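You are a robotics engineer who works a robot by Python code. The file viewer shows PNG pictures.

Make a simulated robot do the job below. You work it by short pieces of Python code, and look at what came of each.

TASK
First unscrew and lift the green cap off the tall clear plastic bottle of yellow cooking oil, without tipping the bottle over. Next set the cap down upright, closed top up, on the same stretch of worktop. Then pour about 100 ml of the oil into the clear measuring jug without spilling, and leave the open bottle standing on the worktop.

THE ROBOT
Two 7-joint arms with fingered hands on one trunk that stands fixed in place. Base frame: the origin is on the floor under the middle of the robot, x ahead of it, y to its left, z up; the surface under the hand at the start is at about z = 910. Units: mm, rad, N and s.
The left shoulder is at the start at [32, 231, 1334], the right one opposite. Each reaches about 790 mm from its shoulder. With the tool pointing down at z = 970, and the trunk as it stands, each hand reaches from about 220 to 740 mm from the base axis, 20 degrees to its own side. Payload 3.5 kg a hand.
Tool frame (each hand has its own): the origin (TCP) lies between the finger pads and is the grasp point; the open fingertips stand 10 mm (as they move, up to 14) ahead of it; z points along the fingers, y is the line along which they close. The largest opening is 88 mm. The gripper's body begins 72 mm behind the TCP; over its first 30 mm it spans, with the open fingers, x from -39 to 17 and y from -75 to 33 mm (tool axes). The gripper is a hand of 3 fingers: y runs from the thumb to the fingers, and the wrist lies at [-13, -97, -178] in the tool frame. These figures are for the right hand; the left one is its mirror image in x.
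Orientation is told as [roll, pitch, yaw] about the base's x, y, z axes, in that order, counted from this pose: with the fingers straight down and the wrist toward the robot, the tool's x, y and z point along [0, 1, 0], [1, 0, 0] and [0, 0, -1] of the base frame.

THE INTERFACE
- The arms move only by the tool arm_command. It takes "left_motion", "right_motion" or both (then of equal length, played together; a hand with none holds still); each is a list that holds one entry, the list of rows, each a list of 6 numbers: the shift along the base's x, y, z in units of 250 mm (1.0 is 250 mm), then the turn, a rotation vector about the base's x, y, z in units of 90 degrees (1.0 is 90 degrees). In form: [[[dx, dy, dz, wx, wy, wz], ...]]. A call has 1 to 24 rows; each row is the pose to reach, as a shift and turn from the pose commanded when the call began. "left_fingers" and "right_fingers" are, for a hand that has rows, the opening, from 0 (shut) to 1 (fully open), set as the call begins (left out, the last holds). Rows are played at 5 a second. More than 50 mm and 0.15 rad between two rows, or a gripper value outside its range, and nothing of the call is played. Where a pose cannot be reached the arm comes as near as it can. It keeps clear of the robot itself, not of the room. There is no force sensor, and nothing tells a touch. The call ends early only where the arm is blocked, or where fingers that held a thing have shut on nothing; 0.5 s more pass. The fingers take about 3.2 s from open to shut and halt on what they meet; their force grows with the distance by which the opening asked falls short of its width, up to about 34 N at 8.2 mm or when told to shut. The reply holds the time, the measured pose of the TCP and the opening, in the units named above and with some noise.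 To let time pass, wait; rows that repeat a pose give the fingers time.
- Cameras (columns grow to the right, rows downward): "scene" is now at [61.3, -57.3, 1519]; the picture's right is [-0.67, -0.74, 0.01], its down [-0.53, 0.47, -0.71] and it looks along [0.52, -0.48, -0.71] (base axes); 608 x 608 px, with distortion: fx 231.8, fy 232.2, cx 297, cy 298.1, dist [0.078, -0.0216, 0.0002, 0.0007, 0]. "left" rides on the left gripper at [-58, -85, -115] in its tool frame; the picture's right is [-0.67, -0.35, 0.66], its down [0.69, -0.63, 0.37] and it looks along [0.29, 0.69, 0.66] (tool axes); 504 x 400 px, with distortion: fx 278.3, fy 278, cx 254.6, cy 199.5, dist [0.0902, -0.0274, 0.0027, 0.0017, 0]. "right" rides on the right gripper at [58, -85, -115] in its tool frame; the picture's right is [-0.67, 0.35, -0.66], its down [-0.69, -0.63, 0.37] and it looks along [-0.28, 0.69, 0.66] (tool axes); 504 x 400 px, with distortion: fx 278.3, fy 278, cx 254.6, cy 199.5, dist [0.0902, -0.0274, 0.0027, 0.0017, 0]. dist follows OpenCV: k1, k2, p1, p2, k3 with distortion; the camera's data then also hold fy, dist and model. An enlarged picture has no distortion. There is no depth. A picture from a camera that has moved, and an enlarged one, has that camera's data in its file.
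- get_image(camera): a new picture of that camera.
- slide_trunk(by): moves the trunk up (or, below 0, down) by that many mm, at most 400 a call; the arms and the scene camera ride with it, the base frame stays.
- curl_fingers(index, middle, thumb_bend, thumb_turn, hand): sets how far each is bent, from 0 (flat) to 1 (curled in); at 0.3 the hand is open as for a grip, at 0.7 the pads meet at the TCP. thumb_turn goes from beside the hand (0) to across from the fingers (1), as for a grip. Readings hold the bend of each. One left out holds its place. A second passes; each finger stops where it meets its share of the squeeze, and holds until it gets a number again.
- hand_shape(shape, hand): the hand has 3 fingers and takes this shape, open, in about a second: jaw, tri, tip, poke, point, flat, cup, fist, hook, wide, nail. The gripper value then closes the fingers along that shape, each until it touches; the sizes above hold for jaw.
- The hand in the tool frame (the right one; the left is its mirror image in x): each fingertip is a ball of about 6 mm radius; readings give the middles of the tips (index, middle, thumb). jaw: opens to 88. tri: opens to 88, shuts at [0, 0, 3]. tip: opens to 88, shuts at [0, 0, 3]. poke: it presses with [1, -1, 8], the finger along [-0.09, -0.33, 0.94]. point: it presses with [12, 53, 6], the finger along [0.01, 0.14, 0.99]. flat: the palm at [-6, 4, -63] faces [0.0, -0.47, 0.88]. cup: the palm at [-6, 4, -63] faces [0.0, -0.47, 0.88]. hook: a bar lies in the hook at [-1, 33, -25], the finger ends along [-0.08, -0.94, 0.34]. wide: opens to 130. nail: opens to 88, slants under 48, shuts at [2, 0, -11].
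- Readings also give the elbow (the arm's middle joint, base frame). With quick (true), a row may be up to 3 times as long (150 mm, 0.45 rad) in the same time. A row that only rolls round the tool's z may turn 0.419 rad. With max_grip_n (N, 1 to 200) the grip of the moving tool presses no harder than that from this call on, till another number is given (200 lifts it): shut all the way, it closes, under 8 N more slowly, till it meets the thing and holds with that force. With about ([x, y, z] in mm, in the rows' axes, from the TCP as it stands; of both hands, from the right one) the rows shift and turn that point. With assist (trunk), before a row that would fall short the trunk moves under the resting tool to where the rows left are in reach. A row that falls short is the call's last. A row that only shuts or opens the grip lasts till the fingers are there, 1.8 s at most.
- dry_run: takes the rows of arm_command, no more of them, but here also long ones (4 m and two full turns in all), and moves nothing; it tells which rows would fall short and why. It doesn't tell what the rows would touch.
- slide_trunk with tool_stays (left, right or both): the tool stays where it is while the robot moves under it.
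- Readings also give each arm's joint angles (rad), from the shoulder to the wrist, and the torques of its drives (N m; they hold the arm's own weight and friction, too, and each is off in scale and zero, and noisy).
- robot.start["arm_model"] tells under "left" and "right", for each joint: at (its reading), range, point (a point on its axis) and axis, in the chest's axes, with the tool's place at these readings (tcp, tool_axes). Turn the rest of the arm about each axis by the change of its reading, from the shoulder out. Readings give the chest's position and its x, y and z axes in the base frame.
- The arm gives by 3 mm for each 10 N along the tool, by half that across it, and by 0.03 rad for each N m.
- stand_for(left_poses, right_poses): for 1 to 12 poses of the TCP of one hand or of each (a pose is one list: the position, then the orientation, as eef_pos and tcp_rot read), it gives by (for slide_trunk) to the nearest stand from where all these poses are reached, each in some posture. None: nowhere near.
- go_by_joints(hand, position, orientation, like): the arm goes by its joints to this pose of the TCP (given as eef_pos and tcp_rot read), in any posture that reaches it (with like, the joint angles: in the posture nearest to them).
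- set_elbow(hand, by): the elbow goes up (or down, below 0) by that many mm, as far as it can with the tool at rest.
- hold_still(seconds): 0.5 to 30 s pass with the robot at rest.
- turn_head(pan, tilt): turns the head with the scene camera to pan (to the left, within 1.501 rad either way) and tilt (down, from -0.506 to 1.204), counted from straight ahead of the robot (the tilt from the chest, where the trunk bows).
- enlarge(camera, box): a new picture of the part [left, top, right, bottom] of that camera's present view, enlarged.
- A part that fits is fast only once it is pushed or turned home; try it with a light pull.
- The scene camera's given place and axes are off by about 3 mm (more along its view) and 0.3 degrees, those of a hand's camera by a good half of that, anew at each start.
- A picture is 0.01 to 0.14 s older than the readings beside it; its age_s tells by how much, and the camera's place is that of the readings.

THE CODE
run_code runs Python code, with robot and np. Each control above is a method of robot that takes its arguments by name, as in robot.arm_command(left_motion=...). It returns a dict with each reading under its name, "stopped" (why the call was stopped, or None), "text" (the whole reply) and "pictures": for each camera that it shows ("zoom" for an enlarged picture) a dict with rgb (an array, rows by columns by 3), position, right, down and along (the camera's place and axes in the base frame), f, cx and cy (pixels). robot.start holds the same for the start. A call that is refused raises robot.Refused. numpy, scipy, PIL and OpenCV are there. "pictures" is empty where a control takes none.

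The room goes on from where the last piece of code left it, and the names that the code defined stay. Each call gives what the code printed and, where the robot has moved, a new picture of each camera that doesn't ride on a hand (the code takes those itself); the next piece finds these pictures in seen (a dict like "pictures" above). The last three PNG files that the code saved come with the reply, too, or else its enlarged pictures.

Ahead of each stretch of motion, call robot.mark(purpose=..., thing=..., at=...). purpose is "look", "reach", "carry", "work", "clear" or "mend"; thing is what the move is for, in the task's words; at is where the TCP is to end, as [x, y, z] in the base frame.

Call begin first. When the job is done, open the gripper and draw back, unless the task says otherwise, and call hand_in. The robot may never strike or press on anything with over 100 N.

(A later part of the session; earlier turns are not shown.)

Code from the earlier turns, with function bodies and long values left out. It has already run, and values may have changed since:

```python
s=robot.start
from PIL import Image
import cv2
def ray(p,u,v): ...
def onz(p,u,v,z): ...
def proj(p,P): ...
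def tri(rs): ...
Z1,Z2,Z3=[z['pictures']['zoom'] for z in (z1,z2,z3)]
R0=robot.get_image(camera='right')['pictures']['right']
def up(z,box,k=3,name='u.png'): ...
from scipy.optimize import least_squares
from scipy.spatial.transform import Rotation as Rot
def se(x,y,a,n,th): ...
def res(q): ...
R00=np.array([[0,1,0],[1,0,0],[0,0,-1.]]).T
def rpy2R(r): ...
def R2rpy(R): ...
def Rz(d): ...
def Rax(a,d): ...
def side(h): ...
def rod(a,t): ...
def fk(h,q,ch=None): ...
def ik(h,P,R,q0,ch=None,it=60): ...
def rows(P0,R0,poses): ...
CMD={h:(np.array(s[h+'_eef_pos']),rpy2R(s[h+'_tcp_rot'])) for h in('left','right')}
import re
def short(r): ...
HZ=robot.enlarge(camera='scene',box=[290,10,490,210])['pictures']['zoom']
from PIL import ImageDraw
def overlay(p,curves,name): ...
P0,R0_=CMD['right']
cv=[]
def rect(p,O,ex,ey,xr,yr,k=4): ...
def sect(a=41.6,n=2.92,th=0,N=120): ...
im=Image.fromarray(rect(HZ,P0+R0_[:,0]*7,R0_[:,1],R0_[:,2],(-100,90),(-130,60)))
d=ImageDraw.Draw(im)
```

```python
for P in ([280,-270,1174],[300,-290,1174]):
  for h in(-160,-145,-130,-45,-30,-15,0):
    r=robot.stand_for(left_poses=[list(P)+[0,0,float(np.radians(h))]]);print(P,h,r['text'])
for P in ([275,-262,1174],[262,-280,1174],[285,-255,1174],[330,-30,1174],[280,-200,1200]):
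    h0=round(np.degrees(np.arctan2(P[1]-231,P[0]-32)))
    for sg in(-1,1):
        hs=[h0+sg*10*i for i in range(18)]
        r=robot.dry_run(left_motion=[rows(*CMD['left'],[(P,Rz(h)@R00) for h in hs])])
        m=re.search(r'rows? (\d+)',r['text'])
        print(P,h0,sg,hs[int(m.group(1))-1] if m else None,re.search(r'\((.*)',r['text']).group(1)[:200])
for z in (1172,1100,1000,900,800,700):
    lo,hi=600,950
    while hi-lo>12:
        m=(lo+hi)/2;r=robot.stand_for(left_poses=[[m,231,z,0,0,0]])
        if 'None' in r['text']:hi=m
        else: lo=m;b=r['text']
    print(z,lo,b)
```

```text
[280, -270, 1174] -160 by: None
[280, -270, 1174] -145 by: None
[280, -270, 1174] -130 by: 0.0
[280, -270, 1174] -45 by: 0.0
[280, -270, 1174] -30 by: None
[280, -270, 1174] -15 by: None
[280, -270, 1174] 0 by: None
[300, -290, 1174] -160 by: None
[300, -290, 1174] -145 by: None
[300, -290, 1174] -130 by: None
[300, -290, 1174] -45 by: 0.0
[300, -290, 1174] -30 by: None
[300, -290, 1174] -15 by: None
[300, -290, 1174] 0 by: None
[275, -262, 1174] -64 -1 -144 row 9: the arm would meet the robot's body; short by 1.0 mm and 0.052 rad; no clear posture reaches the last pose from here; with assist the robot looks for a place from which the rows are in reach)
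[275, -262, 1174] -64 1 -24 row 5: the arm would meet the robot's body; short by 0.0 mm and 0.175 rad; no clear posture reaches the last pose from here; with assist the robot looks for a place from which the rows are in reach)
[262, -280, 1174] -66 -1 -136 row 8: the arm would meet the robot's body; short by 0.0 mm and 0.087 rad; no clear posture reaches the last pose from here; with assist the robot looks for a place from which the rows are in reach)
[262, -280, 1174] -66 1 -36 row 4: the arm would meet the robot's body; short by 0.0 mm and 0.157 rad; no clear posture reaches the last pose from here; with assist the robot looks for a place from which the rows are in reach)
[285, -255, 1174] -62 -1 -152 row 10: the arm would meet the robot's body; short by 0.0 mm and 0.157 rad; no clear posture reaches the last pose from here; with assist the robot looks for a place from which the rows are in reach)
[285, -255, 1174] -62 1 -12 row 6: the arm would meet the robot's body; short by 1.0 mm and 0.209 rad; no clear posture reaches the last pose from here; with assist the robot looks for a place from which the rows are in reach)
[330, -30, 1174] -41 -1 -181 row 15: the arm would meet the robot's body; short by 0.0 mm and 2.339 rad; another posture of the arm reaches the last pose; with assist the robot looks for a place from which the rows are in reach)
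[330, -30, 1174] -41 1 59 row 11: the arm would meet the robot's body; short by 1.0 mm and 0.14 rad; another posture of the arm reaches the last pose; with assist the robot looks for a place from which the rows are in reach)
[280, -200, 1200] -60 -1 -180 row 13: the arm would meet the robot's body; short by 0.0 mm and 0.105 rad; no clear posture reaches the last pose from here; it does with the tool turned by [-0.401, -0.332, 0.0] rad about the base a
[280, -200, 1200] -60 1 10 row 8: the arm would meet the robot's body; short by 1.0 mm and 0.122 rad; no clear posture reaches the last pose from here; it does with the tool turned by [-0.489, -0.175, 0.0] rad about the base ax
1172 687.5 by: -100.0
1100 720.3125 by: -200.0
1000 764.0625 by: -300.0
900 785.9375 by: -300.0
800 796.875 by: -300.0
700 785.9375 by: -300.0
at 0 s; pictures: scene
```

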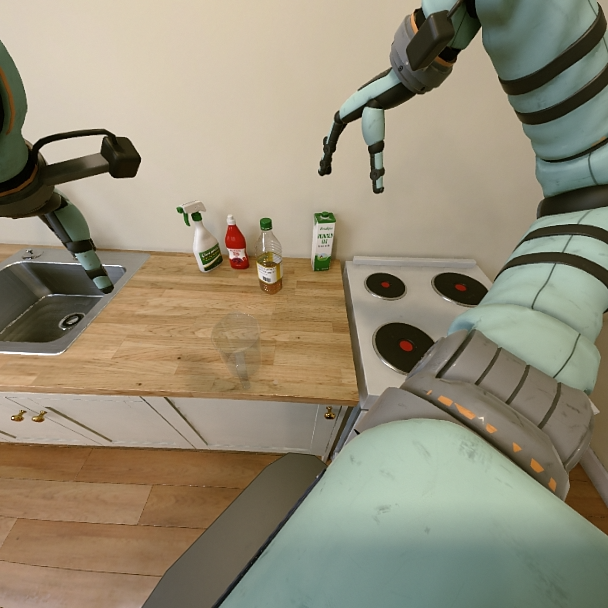

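```python
JUG=np.array([419,-184.])
B0=np.array([623,-441.]);B1=np.array([294,-252.]);ZG=1025
def pourpose(psi,al,lipz=1090,back=15,lip=np.array([155,-14,4.])):
    R=Rax(Rz(psi)[:,0],-al)@side(psi);d=Rz(psi)[:,1]
    return np.r_[JUG,lipz]-back*d-R@lip,R
zt=side(9.6)[:,2]
G=np.r_[B0,ZG]-4*zt
for psi in(-10,10,30,45):
    seq=[(G-110*zt+[0,0,30],side(9.6)),(G,side(9.6)),(np.array([430,-370,ZG+30]),side(25)),(np.r_[B1,ZG],side(45)),(pourpose(psi,60)[0],side(psi))]+[pourpose(psi,a) for a in(60,75,85,95)]+[(G+[0,0,30],side(9.6))]
    r=robot.dry_run(right_motion=[rows(*CMD['right'],seq)]);print(psi,r['text'].split('\n')[0])
    print(pourpose(psi,85)[0])
# model's own estimate of the joints on the way
from scipy.spatial.transform import Slerp
def interp(a,b,t):
    return a[0]+(np.array(b[0])-a[0])*t,Rot.from_rotvec(Rot.from_matrix(b[1]@a[1].T).as_rotvec()*t).as_matrix()@a[1]
psi=10
seq=[(G-110*zt+[0,0,30],side(9.6)),(G,side(9.6)),(np.array([430,-370,ZG+30]),side(25)),(np.r_[B1,ZG],side(45)),(pourpose(psi,60)[0],side(psi))]+[pourpose(psi,a) for a in(60,75,85,95)]
q=np.array(s['right_joint angles']);a=CMD['right']
for b in seq:
    for t in np.linspace(0,1,15)[1:]: q,e=ik('right',*interp(a,b,t),q)
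    a=b;pts=fk('right',q)[2];print(q,round(e,3),pts[3],pts[5])
```

```text
-10 right hand would fall short: row 5 (row 5: the arm would meet the robot's body; short by 76.0 mm and 0.646 rad; another posture of the arm reaches the last pose; with assist the robot looks for a place from which the rows are in reach)
[ 385.431 -351.344 1090.438]
10 right hand would fall short: row 5, 6, 7, 8, 9, 10 (row 5: the arm would meet the robot's body; short by 27.0 mm and 0.087 rad; another posture of the arm reaches the last pose; with assist the robot looks for a place from which the rows are in reach)
[ 444.69  -352.733 1090.438]
30 every row is in reach
[ 500.851 -333.77  1090.438]
45 every row is in reach
[ 536.825 -307.482 1090.438]
[ 0.218 -0.138  0.736  1.721  0.702 -0.343  0.834] 0.0 [  96.054 -215.315 1013.116] [ 319.008 -394.096 1042.372]
[0.459 0.017 0.648 1.198 0.631 0.007 0.722] 0.0 [ 170.438 -250.935 1041.708] [ 427.496 -375.77  1012.335]
[-0.212 -0.065  0.393  2.026  0.953 -0.386  0.873] 0.0 [ -27.922 -231.998 1004.795] [ 227.822 -357.341 1042.336]
[-0.672  0.62  -0.269  2.195  1.016  0.367  0.743] 0.0 [-158.417 -394.881 1104.915] [  99.688 -309.257 1012.33 ]
[-0.159 -0.371  0.367  1.943  0.227 -0.092  1.117] 0.001 [  -4.594 -141.579 1019.178] [ 250.128 -274.199 1011.845]
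[-0.142  0.004  0.252  1.576 -0.313  0.81   0.587] 0.001 [  -6.043 -249.714 1002.613] [ 260.416 -332.516  934.294]
[-0.135  0.119  0.257  1.644 -0.398  0.818  0.531] 0.0 [  -4.923 -284.295 1005.556] [ 266.879 -368.695  966.509]
[-0.134  0.196  0.257  1.703 -0.453  0.808  0.501] 0.0 [  -4.95  -307.04  1009.764] [ 270.233 -387.722  992.78 ]
[-0.135  0.275  0.253  1.77  -0.509  0.784  0.479] 0.0 [  -5.239 -329.767 1015.833] [ 272.743 -401.957 1022.003]
at 0 s; pictures: scene
```

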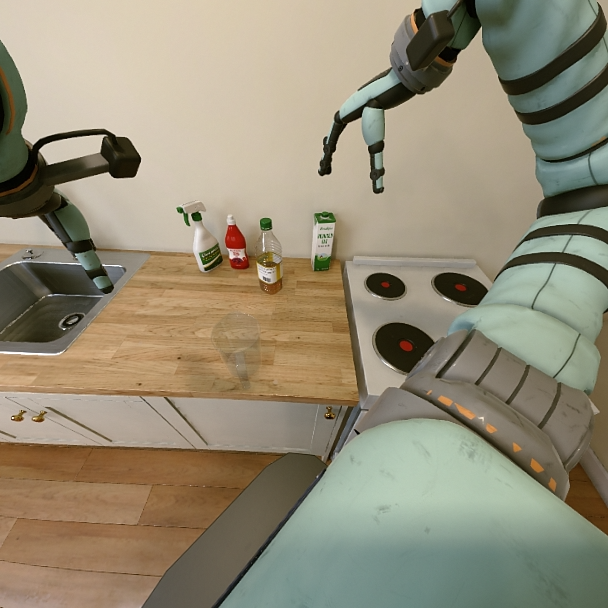

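```python
from scipy.interpolate import PchipInterpolator, CubicSpline
LAST=[s]
def ease(n,ramp=0.25):
    t=np.linspace(0,1,n*20+1);v=np.minimum(1,np.minimum(t,1-t)/ramp);c=np.r_[0,np.cumsum((v[1:]+v[:-1])/2)];return (c/c[-1])[20::20]
def path(h,wps,n=None,vmax=38,wmax=0.125,ramp=0.25,start=None):
    a=start or CMD[h];W=[a]+[(np.array(P,float),R) for P,R in wps]
    X=np.array([np.r_[P,Rot.from_matrix(R@a[1].T).as_rotvec()] for P,R in W])
    dd=[max(np.linalg.norm(W[i+1][0]-W[i][0])/vmax,Rot.from_matrix(W[i+1][1]@W[i][1].T).magnitude()/wmax,1e-3) for i in range(len(W)-1)]
    u=np.r_[0,np.cumsum(dd)];f=PchipInterpolator(u,X)
    uu=np.linspace(0,u[-1],400);Y=f(uu);RR=Rot.from_rotvec(Y[:,3:])
    ds=np.maximum(np.linalg.norm(np.diff(Y[:,:3],axis=0),axis=1)/vmax,(RR[1:]*RR[:-1].inv()).magnitude()/wmax)+1e-9
    S=np.r_[0,np.cumsum(ds)]
    n=n or max(2,int(np.ceil(S[-1]/(1-ramp))))
    Y=f(np.interp(ease(n,ramp)*S[-1],S,uu))
    return [(y[:3],Rot.from_rotvec(y[3:]).as_matrix()@a[1]) for y in Y]
def meas(h,r=None):
    r=r or LAST[0];return np.array(r[h+'_eef_pos']),rpy2R(r[h+'_tcp_rot'])
def report(r,hs):
    print('t',r.get('time_s'),'stopped',r['stopped'])
    for h in hs:
        P,R=meas(h,r)
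        print(h,P,'err',P-CMD[h][0],np.degrees(Rot.from_matrix(R@CMD[h][1].T).as_rotvec()),'w',r[h+'_grip_width'],'bend',r[h+'_bend'],'\n  tips',r[h+'_fingertips'],'elbow',r[h+'_elbow'],'\n  q',r[h+'_joint angles'],'tau',r[h+'_joint torques'])
    extra=[l for l in r['text'].split('\n') if not re.match(r'(left_|right_|time_s|trunk travel|chest |head pan)',l)]
    if extra:print(extra)
def go(left=None,right=None,dry=False,quiet=False,**kw):
    a={}
    if left:a['left_motion']=[rows(*CMD['left'],left)]
    if right:a['right_motion']=[rows(*CMD['right'],right)]
    if dry:
        t=robot.dry_run(**a)['text'];print(len(left or right),t);return 'every row is in reach' in t
    r=robot.arm_command(**a,**kw);LAST[0]=r
    if left:CMD['left']=left[-1]
    if right:CMD['right']=right[-1]
    if not quiet or r['stopped']:report(r,[h for h,x in(('left',left),('right',right)) if x])
    return r
PRE=G-100*zt+[0,0,5]
pp=path('right',[(PRE-60*zt+[0,0,90],interp(CMD['right'],(PRE,side(9.6)),0.8)[1]),(PRE,side(9.6))])
if go(right=pp,dry=True):
    robot.mark(purpose='reach',thing='bottle of cooking oil',at=[float(x) for x in G])
    r=robot.hand_shape(shape='wide',hand='right');print(r['right_fingertips'],r['right_bend'])
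    r=go(right=pp);print(r['text']);print(r['pictures'].keys())
    R1=robot.get_image(camera='right')['pictures']['right'];Image.fromarray(R1['rgb']).resize((1008,800),Image.LANCZOS).save('r.png')
```

```text
22 every row is in reach
right fingertips at the last pose, as now bent (base frame): [[528.0, -505.0, 1037.0], [529.0, -506.0, 1023.0], [510.0, -408.0, 1032.0]]
[[4.4, 71.4, -11.1], [-8.9, 70.0, -10.7], [-1.3, -70.6, -13.6]] [0.12, 0.16, 0.0, 1.0]
t 6.5 stopped None
right [ 517.8 -455.4 1032.3] err [-2.656  2.944  2.3  ] [-0.309  0.11   0.071] w 129.8 bend [0.13, 0.15, 0.0, 1.0] 
  tips [[4.7, 70.0, -11.5], [-8.7, 70.6, -11.4], [-0.3, -71.9, -12.8]] elbow [78.9, -240.6, 1010.6] 
  q [0.152, -0.051, 0.599, 1.632, 0.499, -0.188, 1.054] tau [7.76, 2.48, -0.61, 6.0, 0.02, 0.42, -0.17]
["right joints allow a turn about the tool's z of: [0.349, -5.061]"]
time_s: 6.5
left_eef_pos: [403.8, -33.4, 1339.1]
left_tcp_rot: [-0.001, 0.002, 0.0]
left_grip_width: 87.7
left_shape: jaw
left_bend: [0.3, 0.3, 0.3, 0.97]
left_fingertips: [[-4.2, 48.5, 2.0], [9.1, 50.1, 3.4], [0.6, -49.2, 1.1]]
left_joint angles: [2.115, 0.675, -1.321, 1.784, 2.135, -1.895, 2.183]
left_joint torques: [9.63, 5.65, 3.39, -2.6, -0.36, -0.32, 0.27]
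left_elbow: [280.8, 268.5, 1504.9]
right_eef_pos: [517.8, -455.4, 1032.3]
right_tcp_rot: [1.568, -0.005, -1.402]
right_grip_width: 129.8
right_shape: wide
right_bend: [0.13, 0.15, 0.0, 1.0]
right_fingertips: [[4.7, 70.0, -11.5], [-8.7, 70.6, -11.4], [-0.3, -71.9, -12.8]]
right_joint angles: [0.152, -0.051, 0.599, 1.632, 0.499, -0.188, 1.054]
right_joint torques: [7.76, 2.48, -0.61, 6.0, 0.02, 0.42, -0.17]
right_elbow: [78.9, -240.6, 1010.6]
right joints allow a turn about the tool's z of: [0.349, -5.061]
trunk travel left (down, up): [-379.0, 75.0]
chest position: [-23.1, -0.5, 1305.7]
chest axes: [[0.9998, 0.0, -0.0179], [0.0, 1.0, 0.0007], [0.0179, -0.0007, 0.9998]]
head pan, tilt: [-0.735, 0.77]
dict_keys([])
at 7 s; pictures: scene, r.png
```

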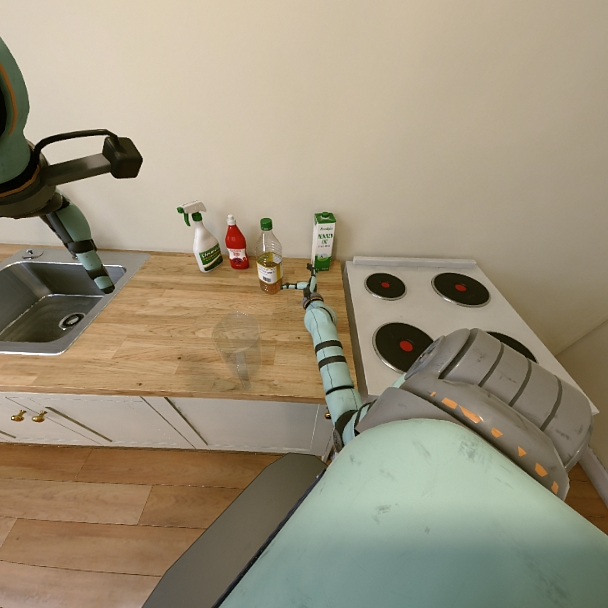

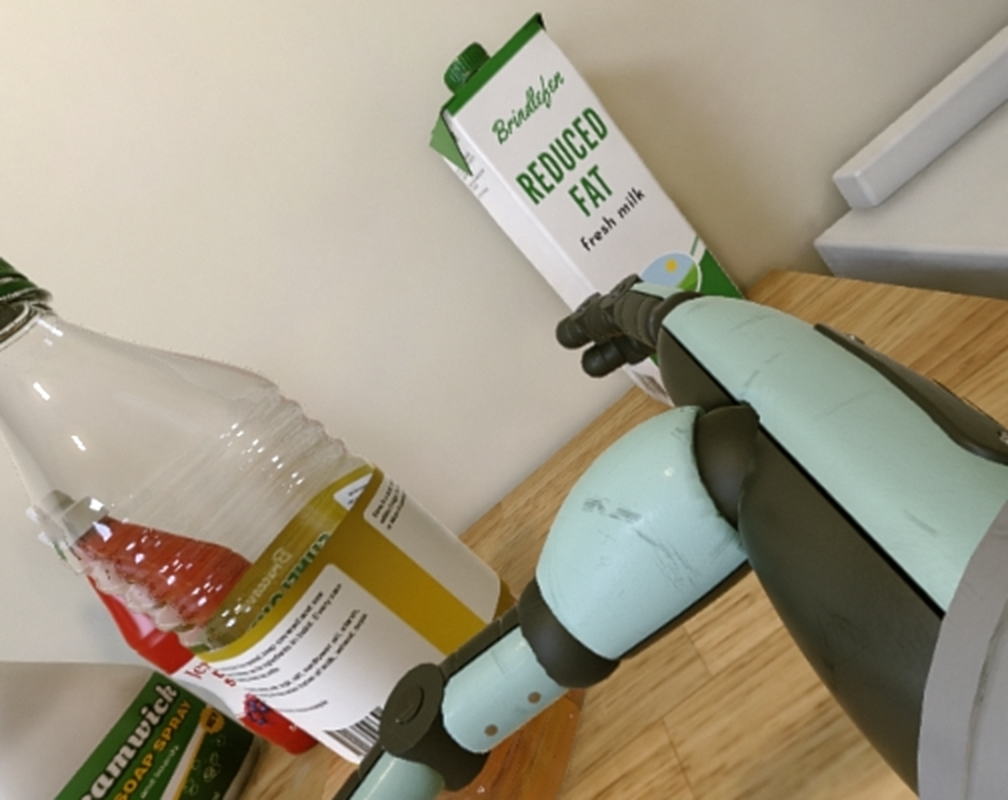

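```python
RZ4=robot.enlarge(camera='right',box=[0,110,310,400])['pictures']['zoom']
def upright(p,C,xr,zr,k=4,grid=10):
    d=np.r_[C-p['position'][:2],0];d/=np.linalg.norm(d);ex=np.array([d[1],-d[0],0])
    a=rect(p,np.r_[C,0],ex,np.array([0,0,-1.]),xr,(-zr[1],-zr[0]),k)
    im=Image.fromarray(a);dr=ImageDraw.Draw(im)
    for x in range(xr[0],xr[1],grid): dr.line([((x-xr[0])*k,0),((x-xr[0])*k,8)],fill='red');dr.text(((x-xr[0])*k,8),str(x),fill='red')
    for z in range(zr[0],zr[1],grid): dr.line([(0,(zr[1]-z)*k),(8,(zr[1]-z)*k)],fill='red');dr.text((10,(zr[1]-z)*k-5),str(z),fill='red')
    return im,lambda u,v:(np.array(p['position']),(lambda w:w/np.linalg.norm(w))(np.r_[C,zr[1]-v/k]+ex*(xr[0]+u/k)-p['position']))
im,rayA=upright(RZ4,B0,(-80,80),(890,1190),k=4);im.save('a.png')
im,rayB=upright(Z1,B0,(-80,80),(860,1210),k=4);im.save('b.png')
Image.fromarray(RZ4['rgb']).resize((1008,792),Image.LANCZOS).save('c.png')
```

```text
at 7 s; pictures: a.png, b.png, c.png
```

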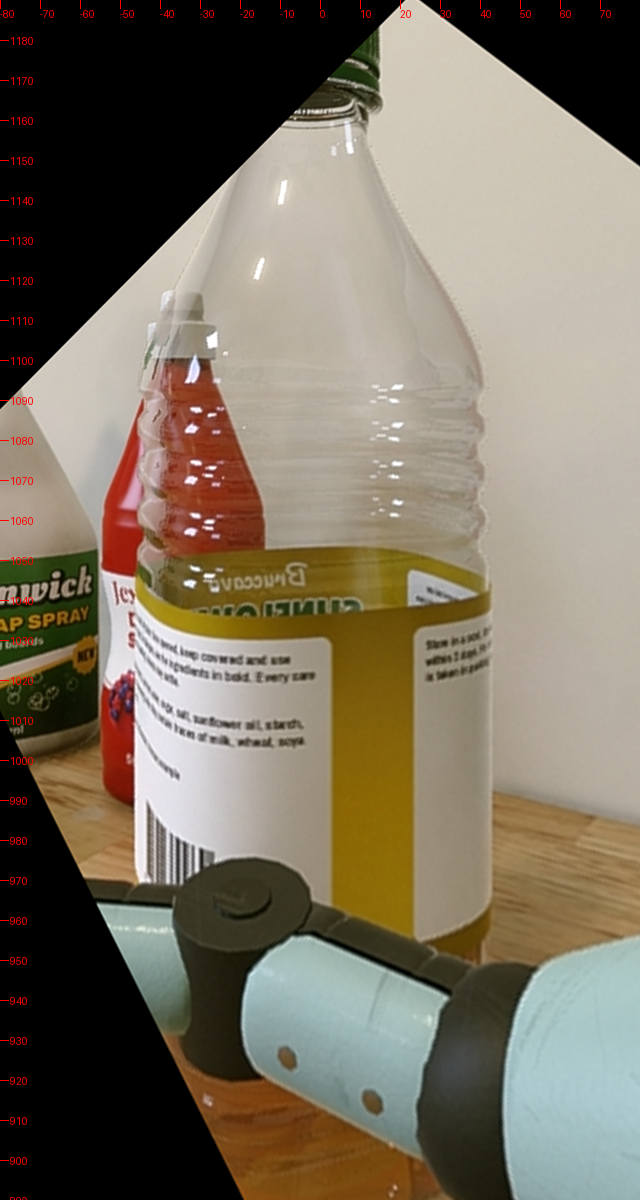

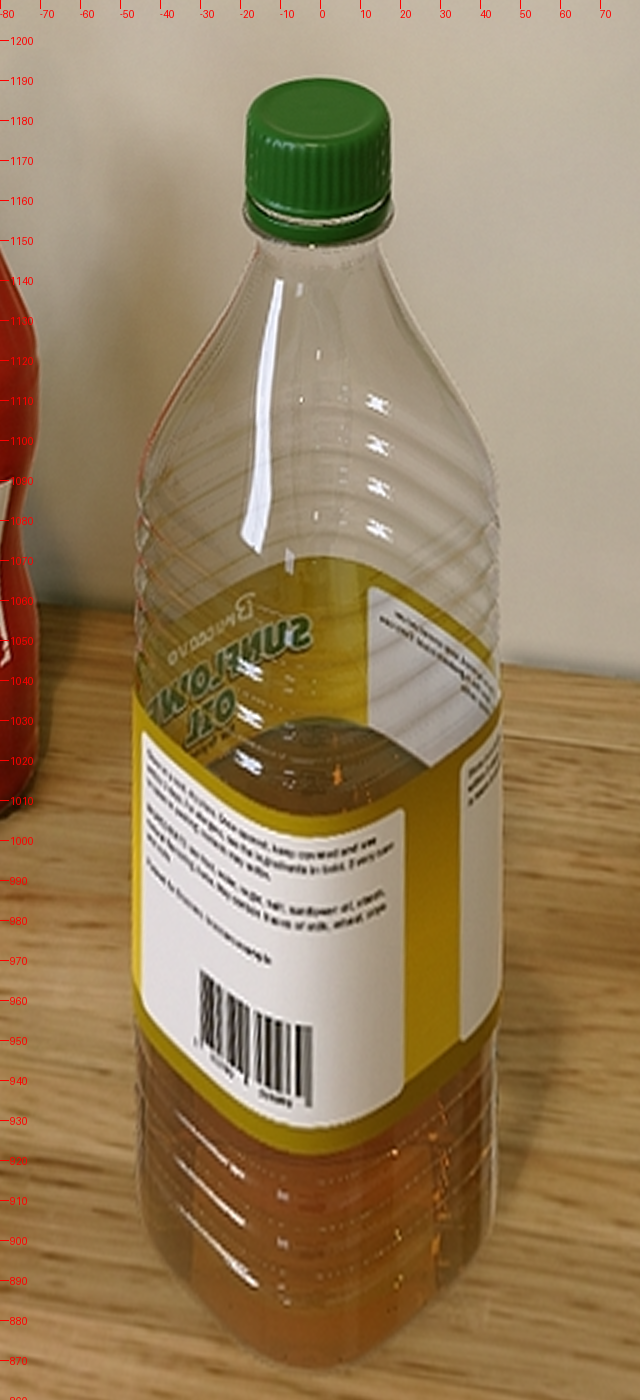

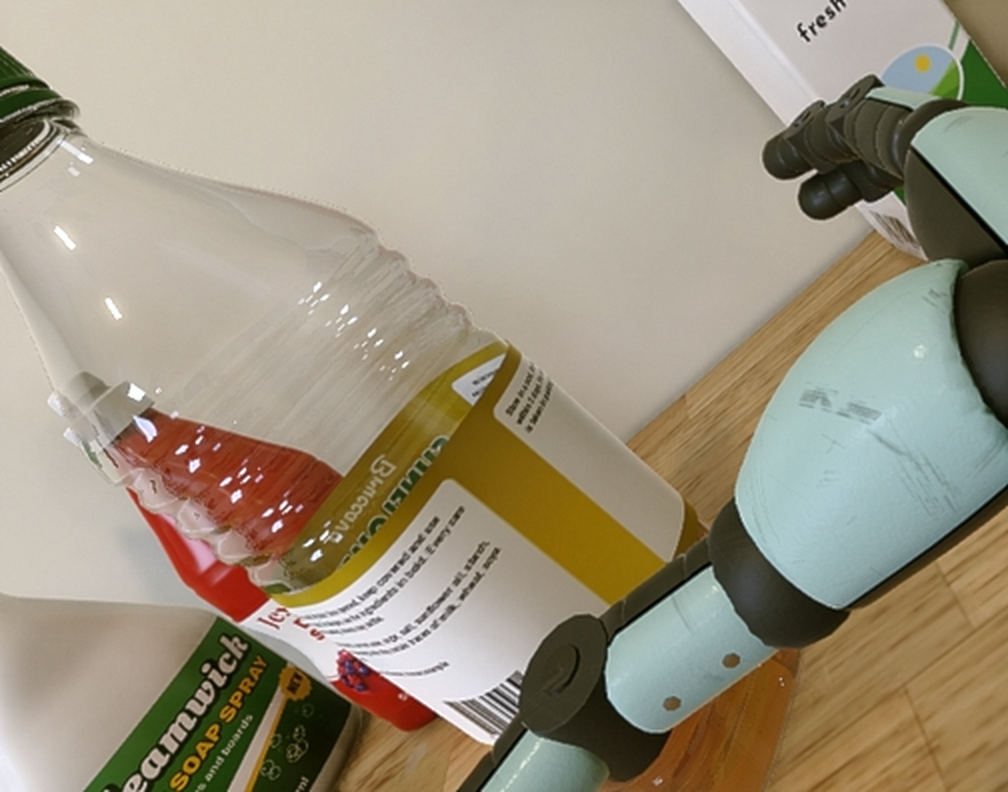

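```python
for a,b in(((331,638),(404,809)),((414,628),(462,769)),((408,570),(368,587))):
    print(tri([rayA(*a),rayB(*b)]))
def hit(r,z):o,d=r;return o+d*(z-o[2])/d[2]
topA=[(150,596),(180,607),(230,613),(300,613),(380,611),(440,603),(475,595),(200,551),(290,547),(380,548),(430,553),(470,568)]
topB=[(145,720),(190,760),(240,797),(290,813),(340,813),(400,790),(450,758),(490,716),(200,612),(250,575),(300,557),(350,560),(410,587),(470,633)]
botB=[(150,1062),(200,1112),(260,1145),(310,1154),(370,1138),(430,1095),(480,1045)]
def mk(q,z): return np.c_[sect(q[2],q[3],q[4],400)+q[:2],np.full(400,z)]
def angd(r,Pts):
    o,d=r;V=Pts-o;V/=np.linalg.norm(V,axis=1)[:,None]
    A,B=V[:-1],V[1:];t=np.clip(((d-A)*(B-A)).sum(1)/((B-A)**2).sum(1),0,1)
    return np.linalg.norm(A+(B-A)*t[:,None]-d,axis=1).min()
def sil(r,q,sg):
    o,d=r;P=mk(q,0)[:,:2]-o[:2];a=np.arctan2(P[:,1],P[:,0]);return ((a.max() if sg>0 else a.min())-np.arctan2(d[1],d[0]))
def res(q):
    offB=np.array([0.56*q[7],0.83*q[7],q[8]]);rb=lambda u,v:(rayB(u,v)[0]+offB,rayB(u,v)[1])
    r=[240*angd(rayA(*x),mk(q,q[5])) for x in topA]+[800*angd(rb(*x),mk(q,q[5])) for x in topB]+[800*angd(rb(*x),mk(q,q[6])) for x in botB]
    r+=[480*sil(rayA(135,650),q,1),480*sil(rayA(492,650),q,-1),1400*sil(rb(133,800),q,1),1400*sil(rb(503,800),q,-1),q[7]/10,q[8]/10]
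    return r
f=least_squares(res,[623,-441,41,3,0.17,1044,962,0,0]);print(f.x,np.degrees(f.x[4]),np.std(f.fun));print(f.fun)
print('camera',RZ4['position'])
```

```text
(array([ 574.182, -432.055, 1042.608]), [np.float64(0.8331059998796679), np.float64(0.8331059998797178)])
(array([ 575.304, -449.761, 1043.611]), [np.float64(0.5914093141153283), np.float64(0.5914093141151875)])
(array([ 641.349, -469.236, 1042.833]), [np.float64(0.538266582313554), np.float64(0.5382665823135955)])
[ 622.412 -437.742   41.145    2.921    0.144 1046.773  968.127    1.44     4.866] 8.229320516954868 0.45894662941355613
[ 0.524  0.104  0.139  0.188  0.692  0.238  0.096  0.509  0.04   0.126  0.671  0.262  0.406  0.224  0.184  0.571  0.377  0.089  0.261  0.27   1.692
  0.063  0.404  0.171  0.088  0.252  1.831  1.562  0.07   0.401  0.685  0.915  1.171  0.291 -0.226  0.397  1.074  0.144  0.487]
camera [ 389.7 -390.8 1091.3]
at 7 s; pictures: none, as the robot has not moved
```

```python
def anchor(h,rot=False):
    P,R=meas(h);CMD[h]=(P,R if rot else CMD[h][1])
anchor('right',True)
B0=np.array([620.5,-438.3]);PS0=8.5;zt=side(PS0)[:,2]
G=np.r_[B0,ZG]-0*zt
r=go(right=path('right',[(G,side(PS0))],vmax=17))
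R2=robot.get_image(camera='right')['pictures']['right'];Image.fromarray(R2['rgb']).resize((1008,800),Image.LANCZOS).save('r.png')
SZ=robot.enlarge(camera='scene',box=[225,205,325,305])['pictures']['zoom'];Image.fromarray(SZ['rgb']).save('s.png')
```

```text
t 8.7 stopped None
right [ 619.5 -439.8 1027.4] err [-1.  -1.5  2.4] [ 0.163  0.07  -0.032] w 129.8 bend [0.13, 0.15, 0.0, 1.0] 
  tips [[4.7, 70.0, -11.5], [-8.7, 70.6, -11.4], [-0.3, -71.9, -12.8]] elbow [172.6, -237.9, 1044.6] 
  q [0.475, -0.024, 0.695, 1.223, -0.017, 0.0, 1.323] tau [11.2, 3.07, -1.37, 6.1, -0.02, 0.33, -0.15]
["right joints allow a turn about the tool's z of: [2.793, -1.047]"]
at 9 s; pictures: scene, r.png, s.png
```

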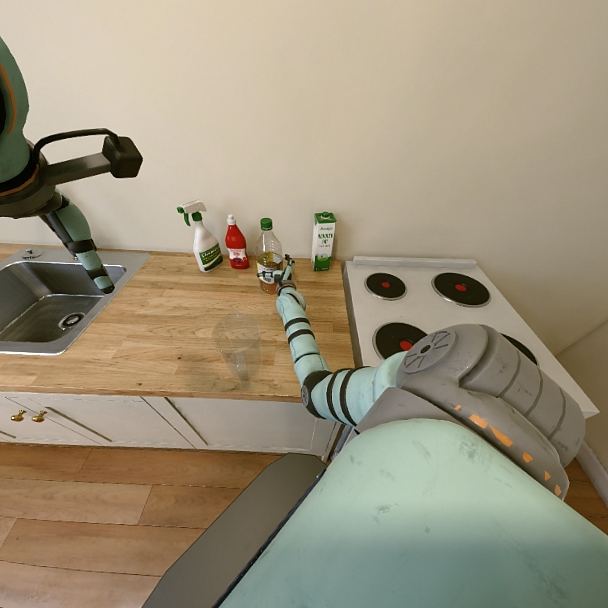

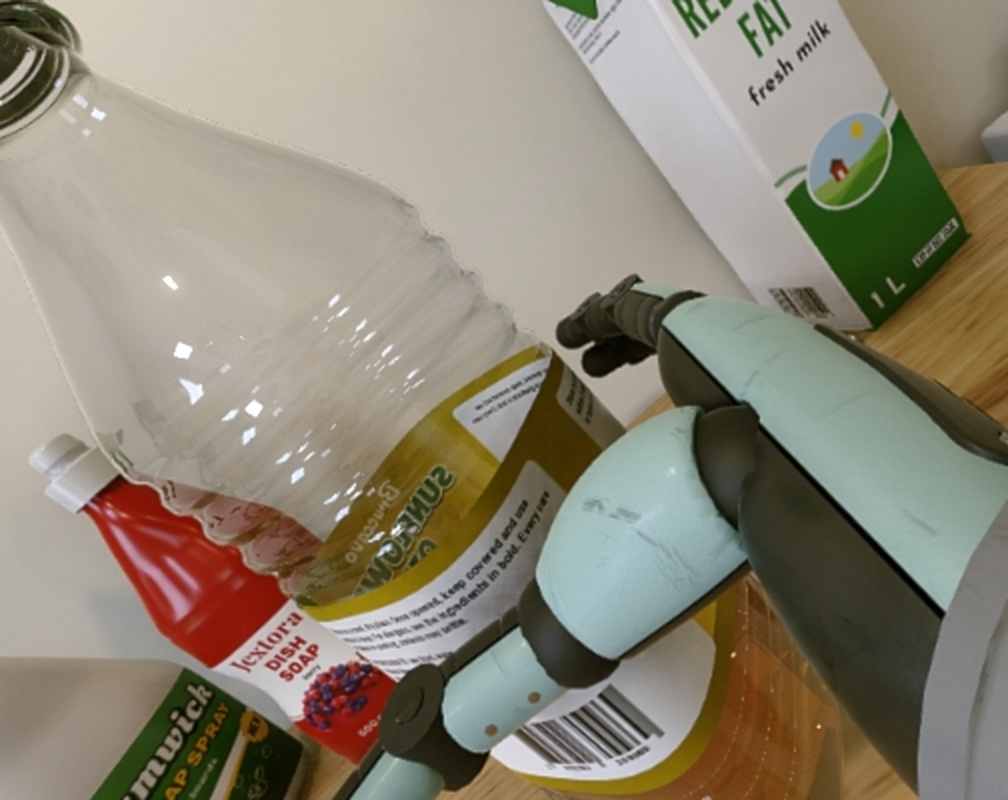

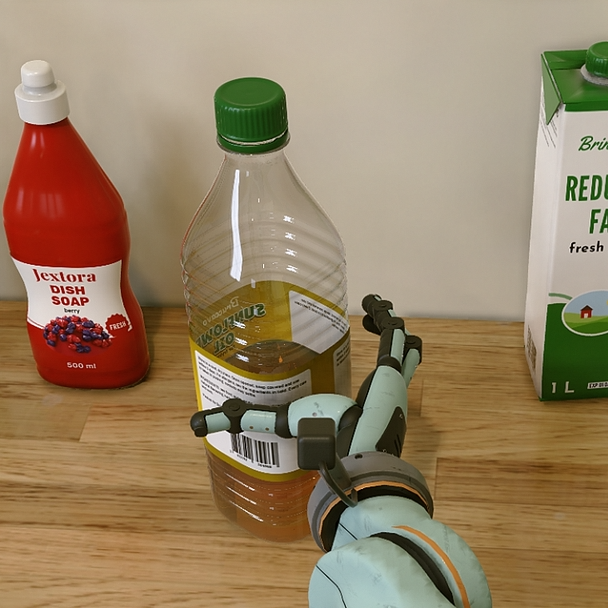

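```python
RZ5=robot.enlarge(camera='right',box=[100,130,400,400])['pictures']['zoom']
qb=f.x.copy()
def big(p,k=2):
    q=dict(p);q['rgb']=np.array(Image.fromarray(p['rgb']).resize((p['rgb'].shape[1]*k,p['rgb'].shape[0]*k),Image.LANCZOS));q['f']=p['f']*k;q['cx']=(p['cx']+.5)*k-.5;q['cy']=(p['cy']+.5)*k-.5
    if 'fy' in p:q['fy']=p['fy']*k
    return q
overlay(big(RZ5),[(mk(qb,qb[5]),'red'),(mk(qb,qb[6]),'red')],'a.png')
B2=big(R2)
for a,b in(((331,638),(531,459)),((414,628),(567,367)),((408,570),(452,411))):
    print(tri([rayA(*a),ray(B2,*b)]))
```

```text
(array([ 581.565, -434.264, 1040.877]), [np.float64(0.32529011016379333), np.float64(0.32529011016391535)])
(array([ 571.144, -449.446, 1046.962]), [np.float64(2.02313709192261), np.float64(2.023137091922793)])
(array([ 647.612, -471.676, 1041.894]), [np.float64(0.005346600085785989), np.float64(0.005346600085857539)])
at 9 s; pictures: a.png
```

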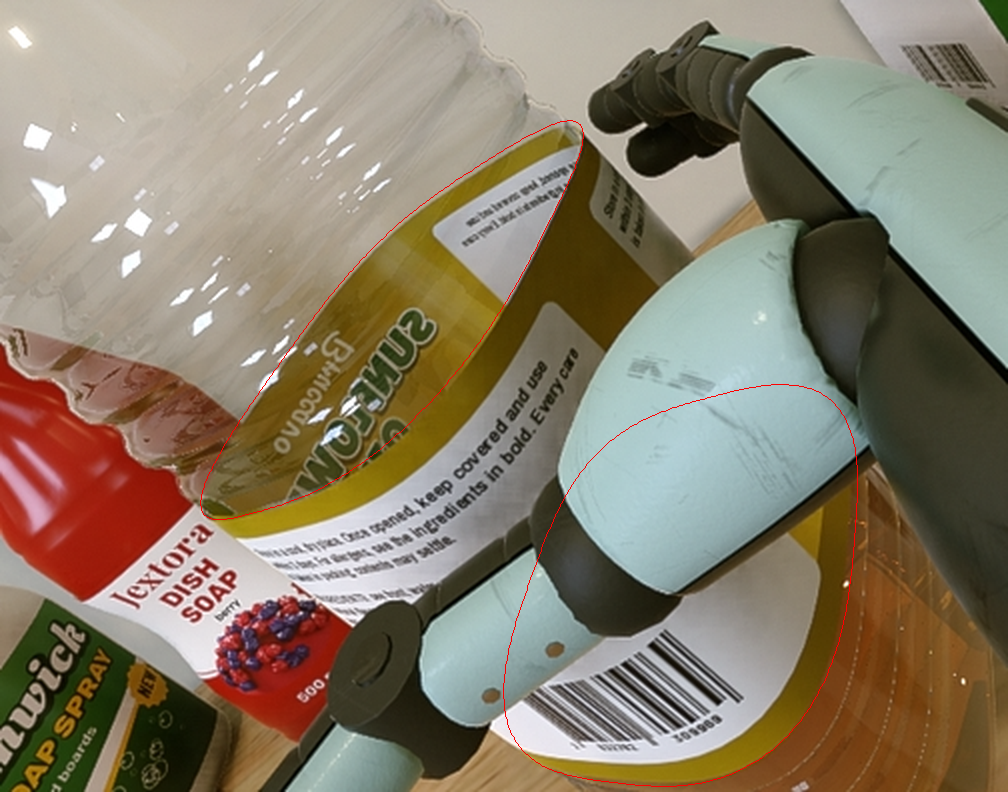

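```python
r=go(right=[CMD['right']],right_fingers=0)
RZ6=robot.enlarge(camera='right',box=[100,130,400,400])['pictures']['zoom']
overlay(big(RZ6),[(mk(qb,qb[5]),'red'),(mk(qb,qb[6]),'red')],'a.png')
SZ=robot.enlarge(camera='scene',box=[225,205,325,305])['pictures']['zoom'];Image.fromarray(SZ['rgb']).save('s.png')
```

```text
t 11.4 stopped None
right [ 619.  -439.4 1027.8] err [-1.5 -1.1  2.8] [ 0.098  0.119 -0.146] w 76.9 bend [0.35, 0.34, 0.35, 0.97] 
  tips [[4.8, 46.1, 2.3], [-9.9, 44.4, 3.7], [0.5, -41.7, 3.4]] elbow [172.6, -237.9, 1044.6] 
  q [0.475, -0.026, 0.696, 1.225, -0.019, 0.0, 1.321] tau [11.48, 3.2, -1.36, 5.22, -0.1, 0.35, -0.19]
["right joints allow a turn about the tool's z of: [2.793, -1.047]"]
at 11 s; pictures: scene, a.png, s.png
```

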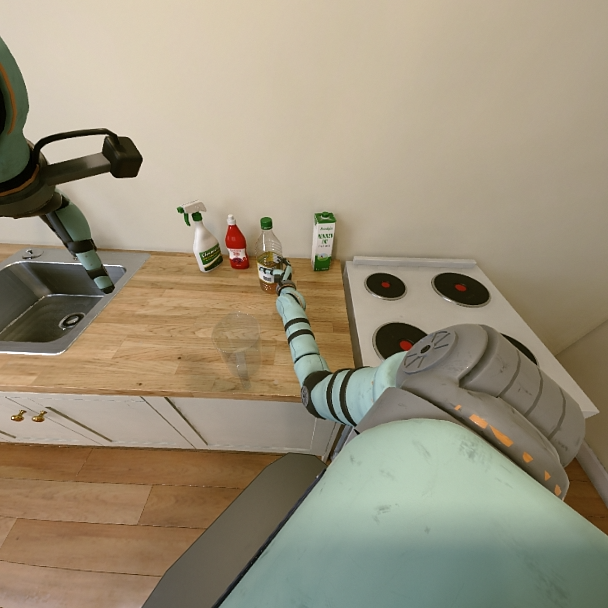

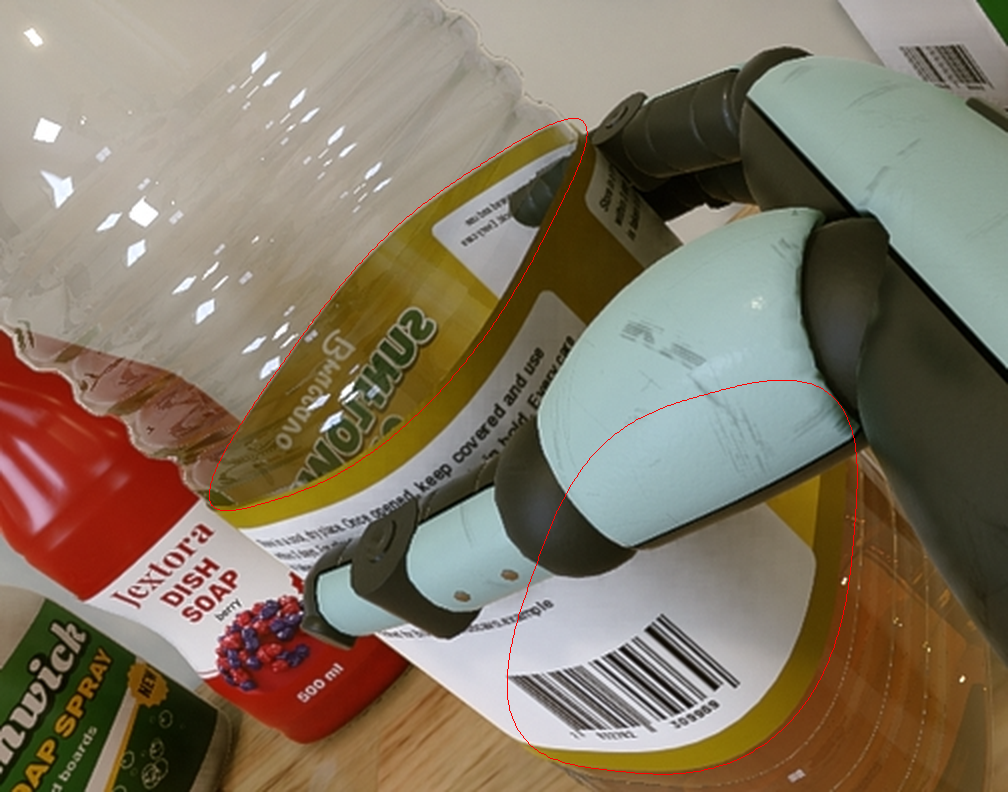

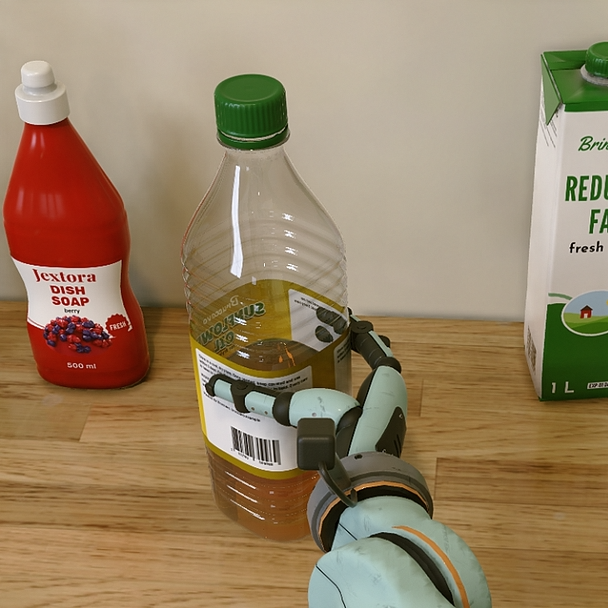

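```python
GP=meas('right');print(GP)
robot.mark(purpose='carry',thing='bottle of cooking oil',at=[float(B1[0]),float(B1[1]),1027.])
r=go(right=path('right',[(G+[-2,0,14],side(PS0)),(G+[-15,2,25],side(PS0))],vmax=8))
RZ7=robot.enlarge(camera='right',box=[100,130,400,400])['pictures']['zoom']
Image.fromarray(np.hstack([RZ6['rgb'],RZ7['rgb']])).save('a.png')
def shift(a,b,box):
    x0,y0,x1,y1=box;T=cv2.cvtColor(a['rgb'],cv2.COLOR_RGB2GRAY)[y0:y1,x0:x1];I=cv2.cvtColor(b['rgb'],cv2.COLOR_RGB2GRAY)
    m=cv2.matchTemplate(I,T,cv2.TM_CCOEFF_NORMED);_,v,_,l=cv2.minMaxLoc(m);return (l[0]-x0,l[1]-y0,round(v,2))
def slip():
    z=robot.enlarge(camera='right',box=[100,130,400,400])['pictures']['zoom']
    print('slip px',[shift(RZ6,z,b) for b in((260,305,375,375),(235,140,285,200),(135,150,220,220))]);return z
slip()
SZ=robot.enlarge(camera='scene',box=[225,200,325,300])['pictures']['zoom'];Image.fromarray(SZ['rgb']).save('s.png')
```

```text
(array([ 619. , -439.4, 1027.8]), array([[ 0.002,  0.145,  0.989],
       [-0.002, -0.989,  0.145],
       [ 1.   , -0.002, -0.002]]))
t 13.2 stopped None
right [ 604.3 -438.  1050. ] err [-1.2 -1.7  0. ] [ 0.098  0.119 -0.204] w 76.4 bend [0.36, 0.36, 0.35, 0.98] 
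  tips [[4.1, 43.8, 4.0], [-10.1, 44.1, 4.3], [-0.5, -42.0, 3.2]] elbow [160.6, -230.4, 1038.2] 
  q [0.431, -0.063, 0.681, 1.391, 0.021, -0.131, 1.346] tau [13.94, 4.37, -2.32, 8.18, 0.13, 1.35, 0.01]
["right joints allow a turn about the tool's z of: [2.793, -1.571]"]
slip px [(5, 5, 0.7), (-6, 4, 0.81), (-5, 9, 0.53)]
at 13 s; pictures: scene, a.png, s.png
```

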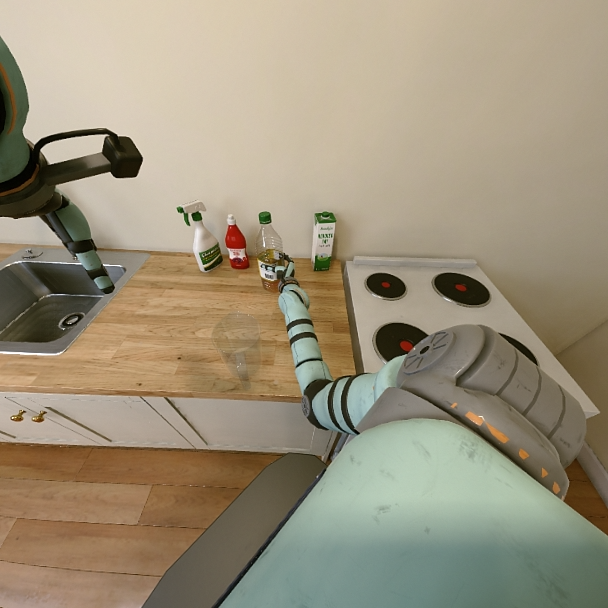

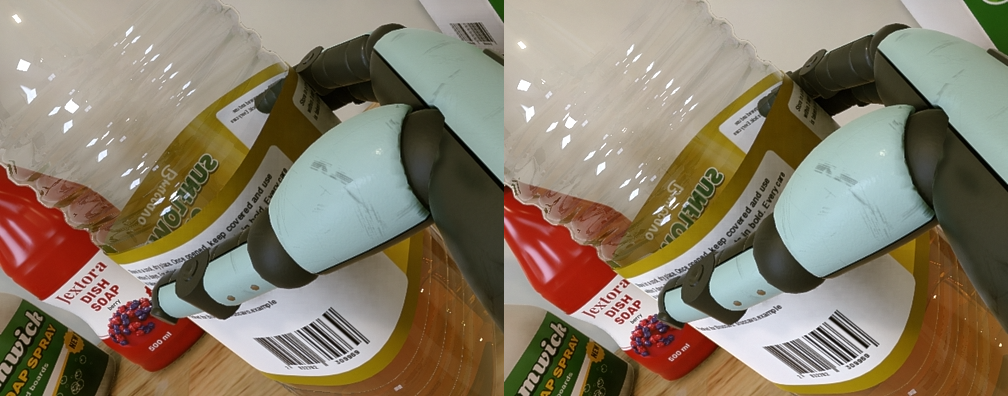

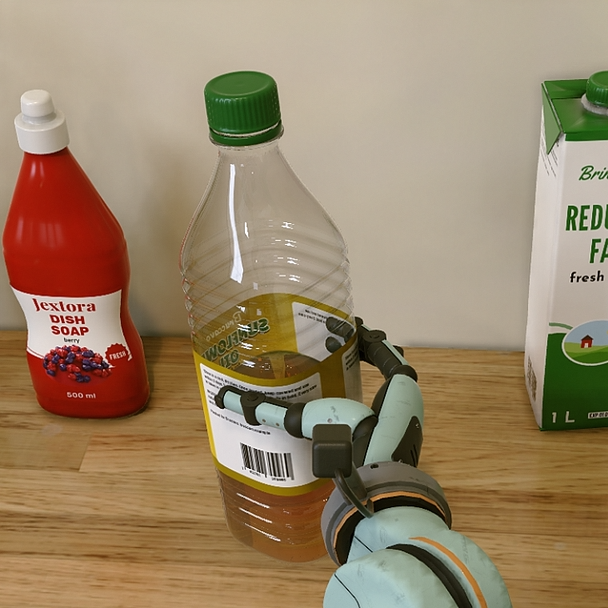

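```python
from scipy.ndimage import map_coordinates, gaussian_filter
from matplotlib.path import Path as MP
```

```text
Traceback (most recent call last):
  File "code21", line 2, in <module>
    from matplotlib.path import Path as MP
ModuleNotFoundError: No module named 'matplotlib'
at 13 s; pictures: none, as the robot has not moved
```

```python
from scipy.ndimage import map_coordinates, gaussian_filter
O0=np.array([qb[0],qb[1],1027.]);RB0=Rz(np.degrees(qb[4]))   # bottle frame: origin on the axis at grip height
def surf(p,uv,far=False,a=41.15,n=2.92):
    x=(uv[:,0]-p['cx'])/p['f'];y=(uv[:,1]-p['cy'])/p['f']
    D=p['along']+x[:,None]*p['right']+y[:,None]*p['down'];D/=np.linalg.norm(D,axis=1)[:,None]
    o=RB0.T@(p['position']-O0);D=D@RB0;d0=np.linalg.norm(o)
    t=np.arange(max(20,d0-200),d0+200,.2);out=[];ok=[]
    for d in D:
        X=o+t[:,None]*d;i=np.nonzero(abs(X[:,0])**n+abs(X[:,1])**n<a**n)[0]
        ok.append(len(i)>0);out.append(X[i[-1 if far else 0]] if len(i) else np.zeros(3))
    return np.array(out)[np.array(ok)]
def inpoly(poly,k=1,step=2):
    m=np.zeros((900,1100),np.uint8);cv2.fillPoly(m,[(np.array(poly)/k).astype(np.int32)],1);v,u=np.nonzero(m[::step,::step]);return np.c_[u,v]*float(step)
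regs=[surf(RZ5,inpoly([(540,700),(600,655),(690,625),(800,545),(835,520),(835,610),(800,710),(730,765),(650,780),(560,770),(520,745)],2)),
 surf(RZ5,inpoly([(235,530),(330,497),(420,430),(500,330),(570,195),(600,175),(650,250),(555,370),(525,430),(480,465),(380,515),(300,565),(265,565)],2)),
 surf(RZ5,inpoly([(255,440),(335,320),(435,210),(520,150),(560,140),(535,215),(475,325),(395,410),(300,480),(240,495)],2),far=True)]
def gray(p):a=p['rgb'].astype(float);return (a[...,1]+a[...,2])/2
def samp(I,p,X):
    uv=proj(p,X);v=map_coordinates(I,[uv[:,1],uv[:,0]],order=1,mode='nearest');return (v-v.mean())/v.std()
def fitpose(p,O,R,sig=(4,2,1)):
    for sg in sig:
        Ir=gaussian_filter(gray(RZ5),sg);In=gaussian_filter(gray(p),sg)
        ref=[samp(Ir,RZ5,X@RB0.T+O0) for X in regs]
        def res(x):
            Rn=Rot.from_rotvec(x[3:]/60).as_matrix()@R
            return np.concatenate([samp(In,p,X@Rn.T+O+x[:3])-r for X,r in zip(regs,ref)])
        def jac(x):
            return np.stack([(res(x+e*.1)-res(x-e*.1))/.2 for e in np.eye(6)],1)
        f=least_squares(res,np.zeros(6),jac,loss='soft_l1',f_scale=.3,max_nfev=30)
        O=O+f.x[:3];R=Rot.from_rotvec(f.x[3:]/60).as_matrix()@R
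    return O,R,np.std(f.fun)
def camR(p):return np.array([p['right'],p['down'],p['along']]).T
def carry(pa,pb,O,R):
    M=camR(pb)@np.linalg.inv(camR(pa));u,_,v=np.linalg.svd(M);M=u@v;return pb['position']+M@(O-pa['position']),M@R
O6,R6,e=fitpose(RZ6,O0,RB0);print(O6,np.degrees(Rot.from_matrix(RB0.T@R6).as_rotvec()),e)
O7,R7,e=fitpose(RZ7,*carry(RZ6,RZ7,O6,R6));print(O7,np.degrees(Rot.from_matrix(RB0.T@R7).as_rotvec()),e)
TR=[RZ7,O7,R7]
def bottle(verbose=True):
    z=robot.enlarge(camera='right',box=[100,130,400,400])['pictures']['zoom']
    O,R,e=fitpose(z,*carry(TR[0],z,TR[1],TR[2]));TR[:]=[z,O,R]
    P,Rt=meas('right')
    if verbose:print('bottle',O,'axis',R[:,2],'in hand',Rt.T@(O-P),'rot in hand',np.degrees(Rot.from_matrix(side(0)@Rt.T@R).as_rotvec()),'res',round(e,2))
    return O,R
O,Rb=bottle()
def circ(C,r,R=np.eye(3),N=60):
    t=np.linspace(0,2*np.pi,N);return np.array(C)+np.c_[r*np.cos(t),r*np.sin(t),0*t]@R.T
def bcurves(O,R,off=np.zeros(3)):
    return [(np.c_[sect(41.15),np.full(120,z-1027)]@R.T+O-off,'red') for z in(qb[5],qb[6])]+[(circ(O+R[:,2]*(1188-1027)-off,17,R),'red')]
OFFS=np.array([0.56*qb[7],0.83*qb[7],qb[8]])
SZ=robot.enlarge(camera='scene',box=[225,200,325,300])['pictures']['zoom']
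overlay(SZ,bcurves(O,Rb,OFFS),'s.png');overlay(Z1,bcurves(O0,RB0,OFFS),'b.png');overlay(big(TR[0]),bcurves(O,Rb)[:2],'a.png')
```

```text
[ 623.084 -437.354 1027.75 ] [0.394 0.527 0.63 ] 0.38358754172572634
[ 610.273 -435.573 1048.011] [0.306 4.438 2.428] 0.4285651285559281
bottle [ 610.277 -435.575 1048.008] axis [0.077 0.007 0.997] in hand [-1.984 -1.533  6.268] rot in hand [0.192 4.339 2.356] res 0.43
at 13 s; pictures: s.png, b.png, a.png
```

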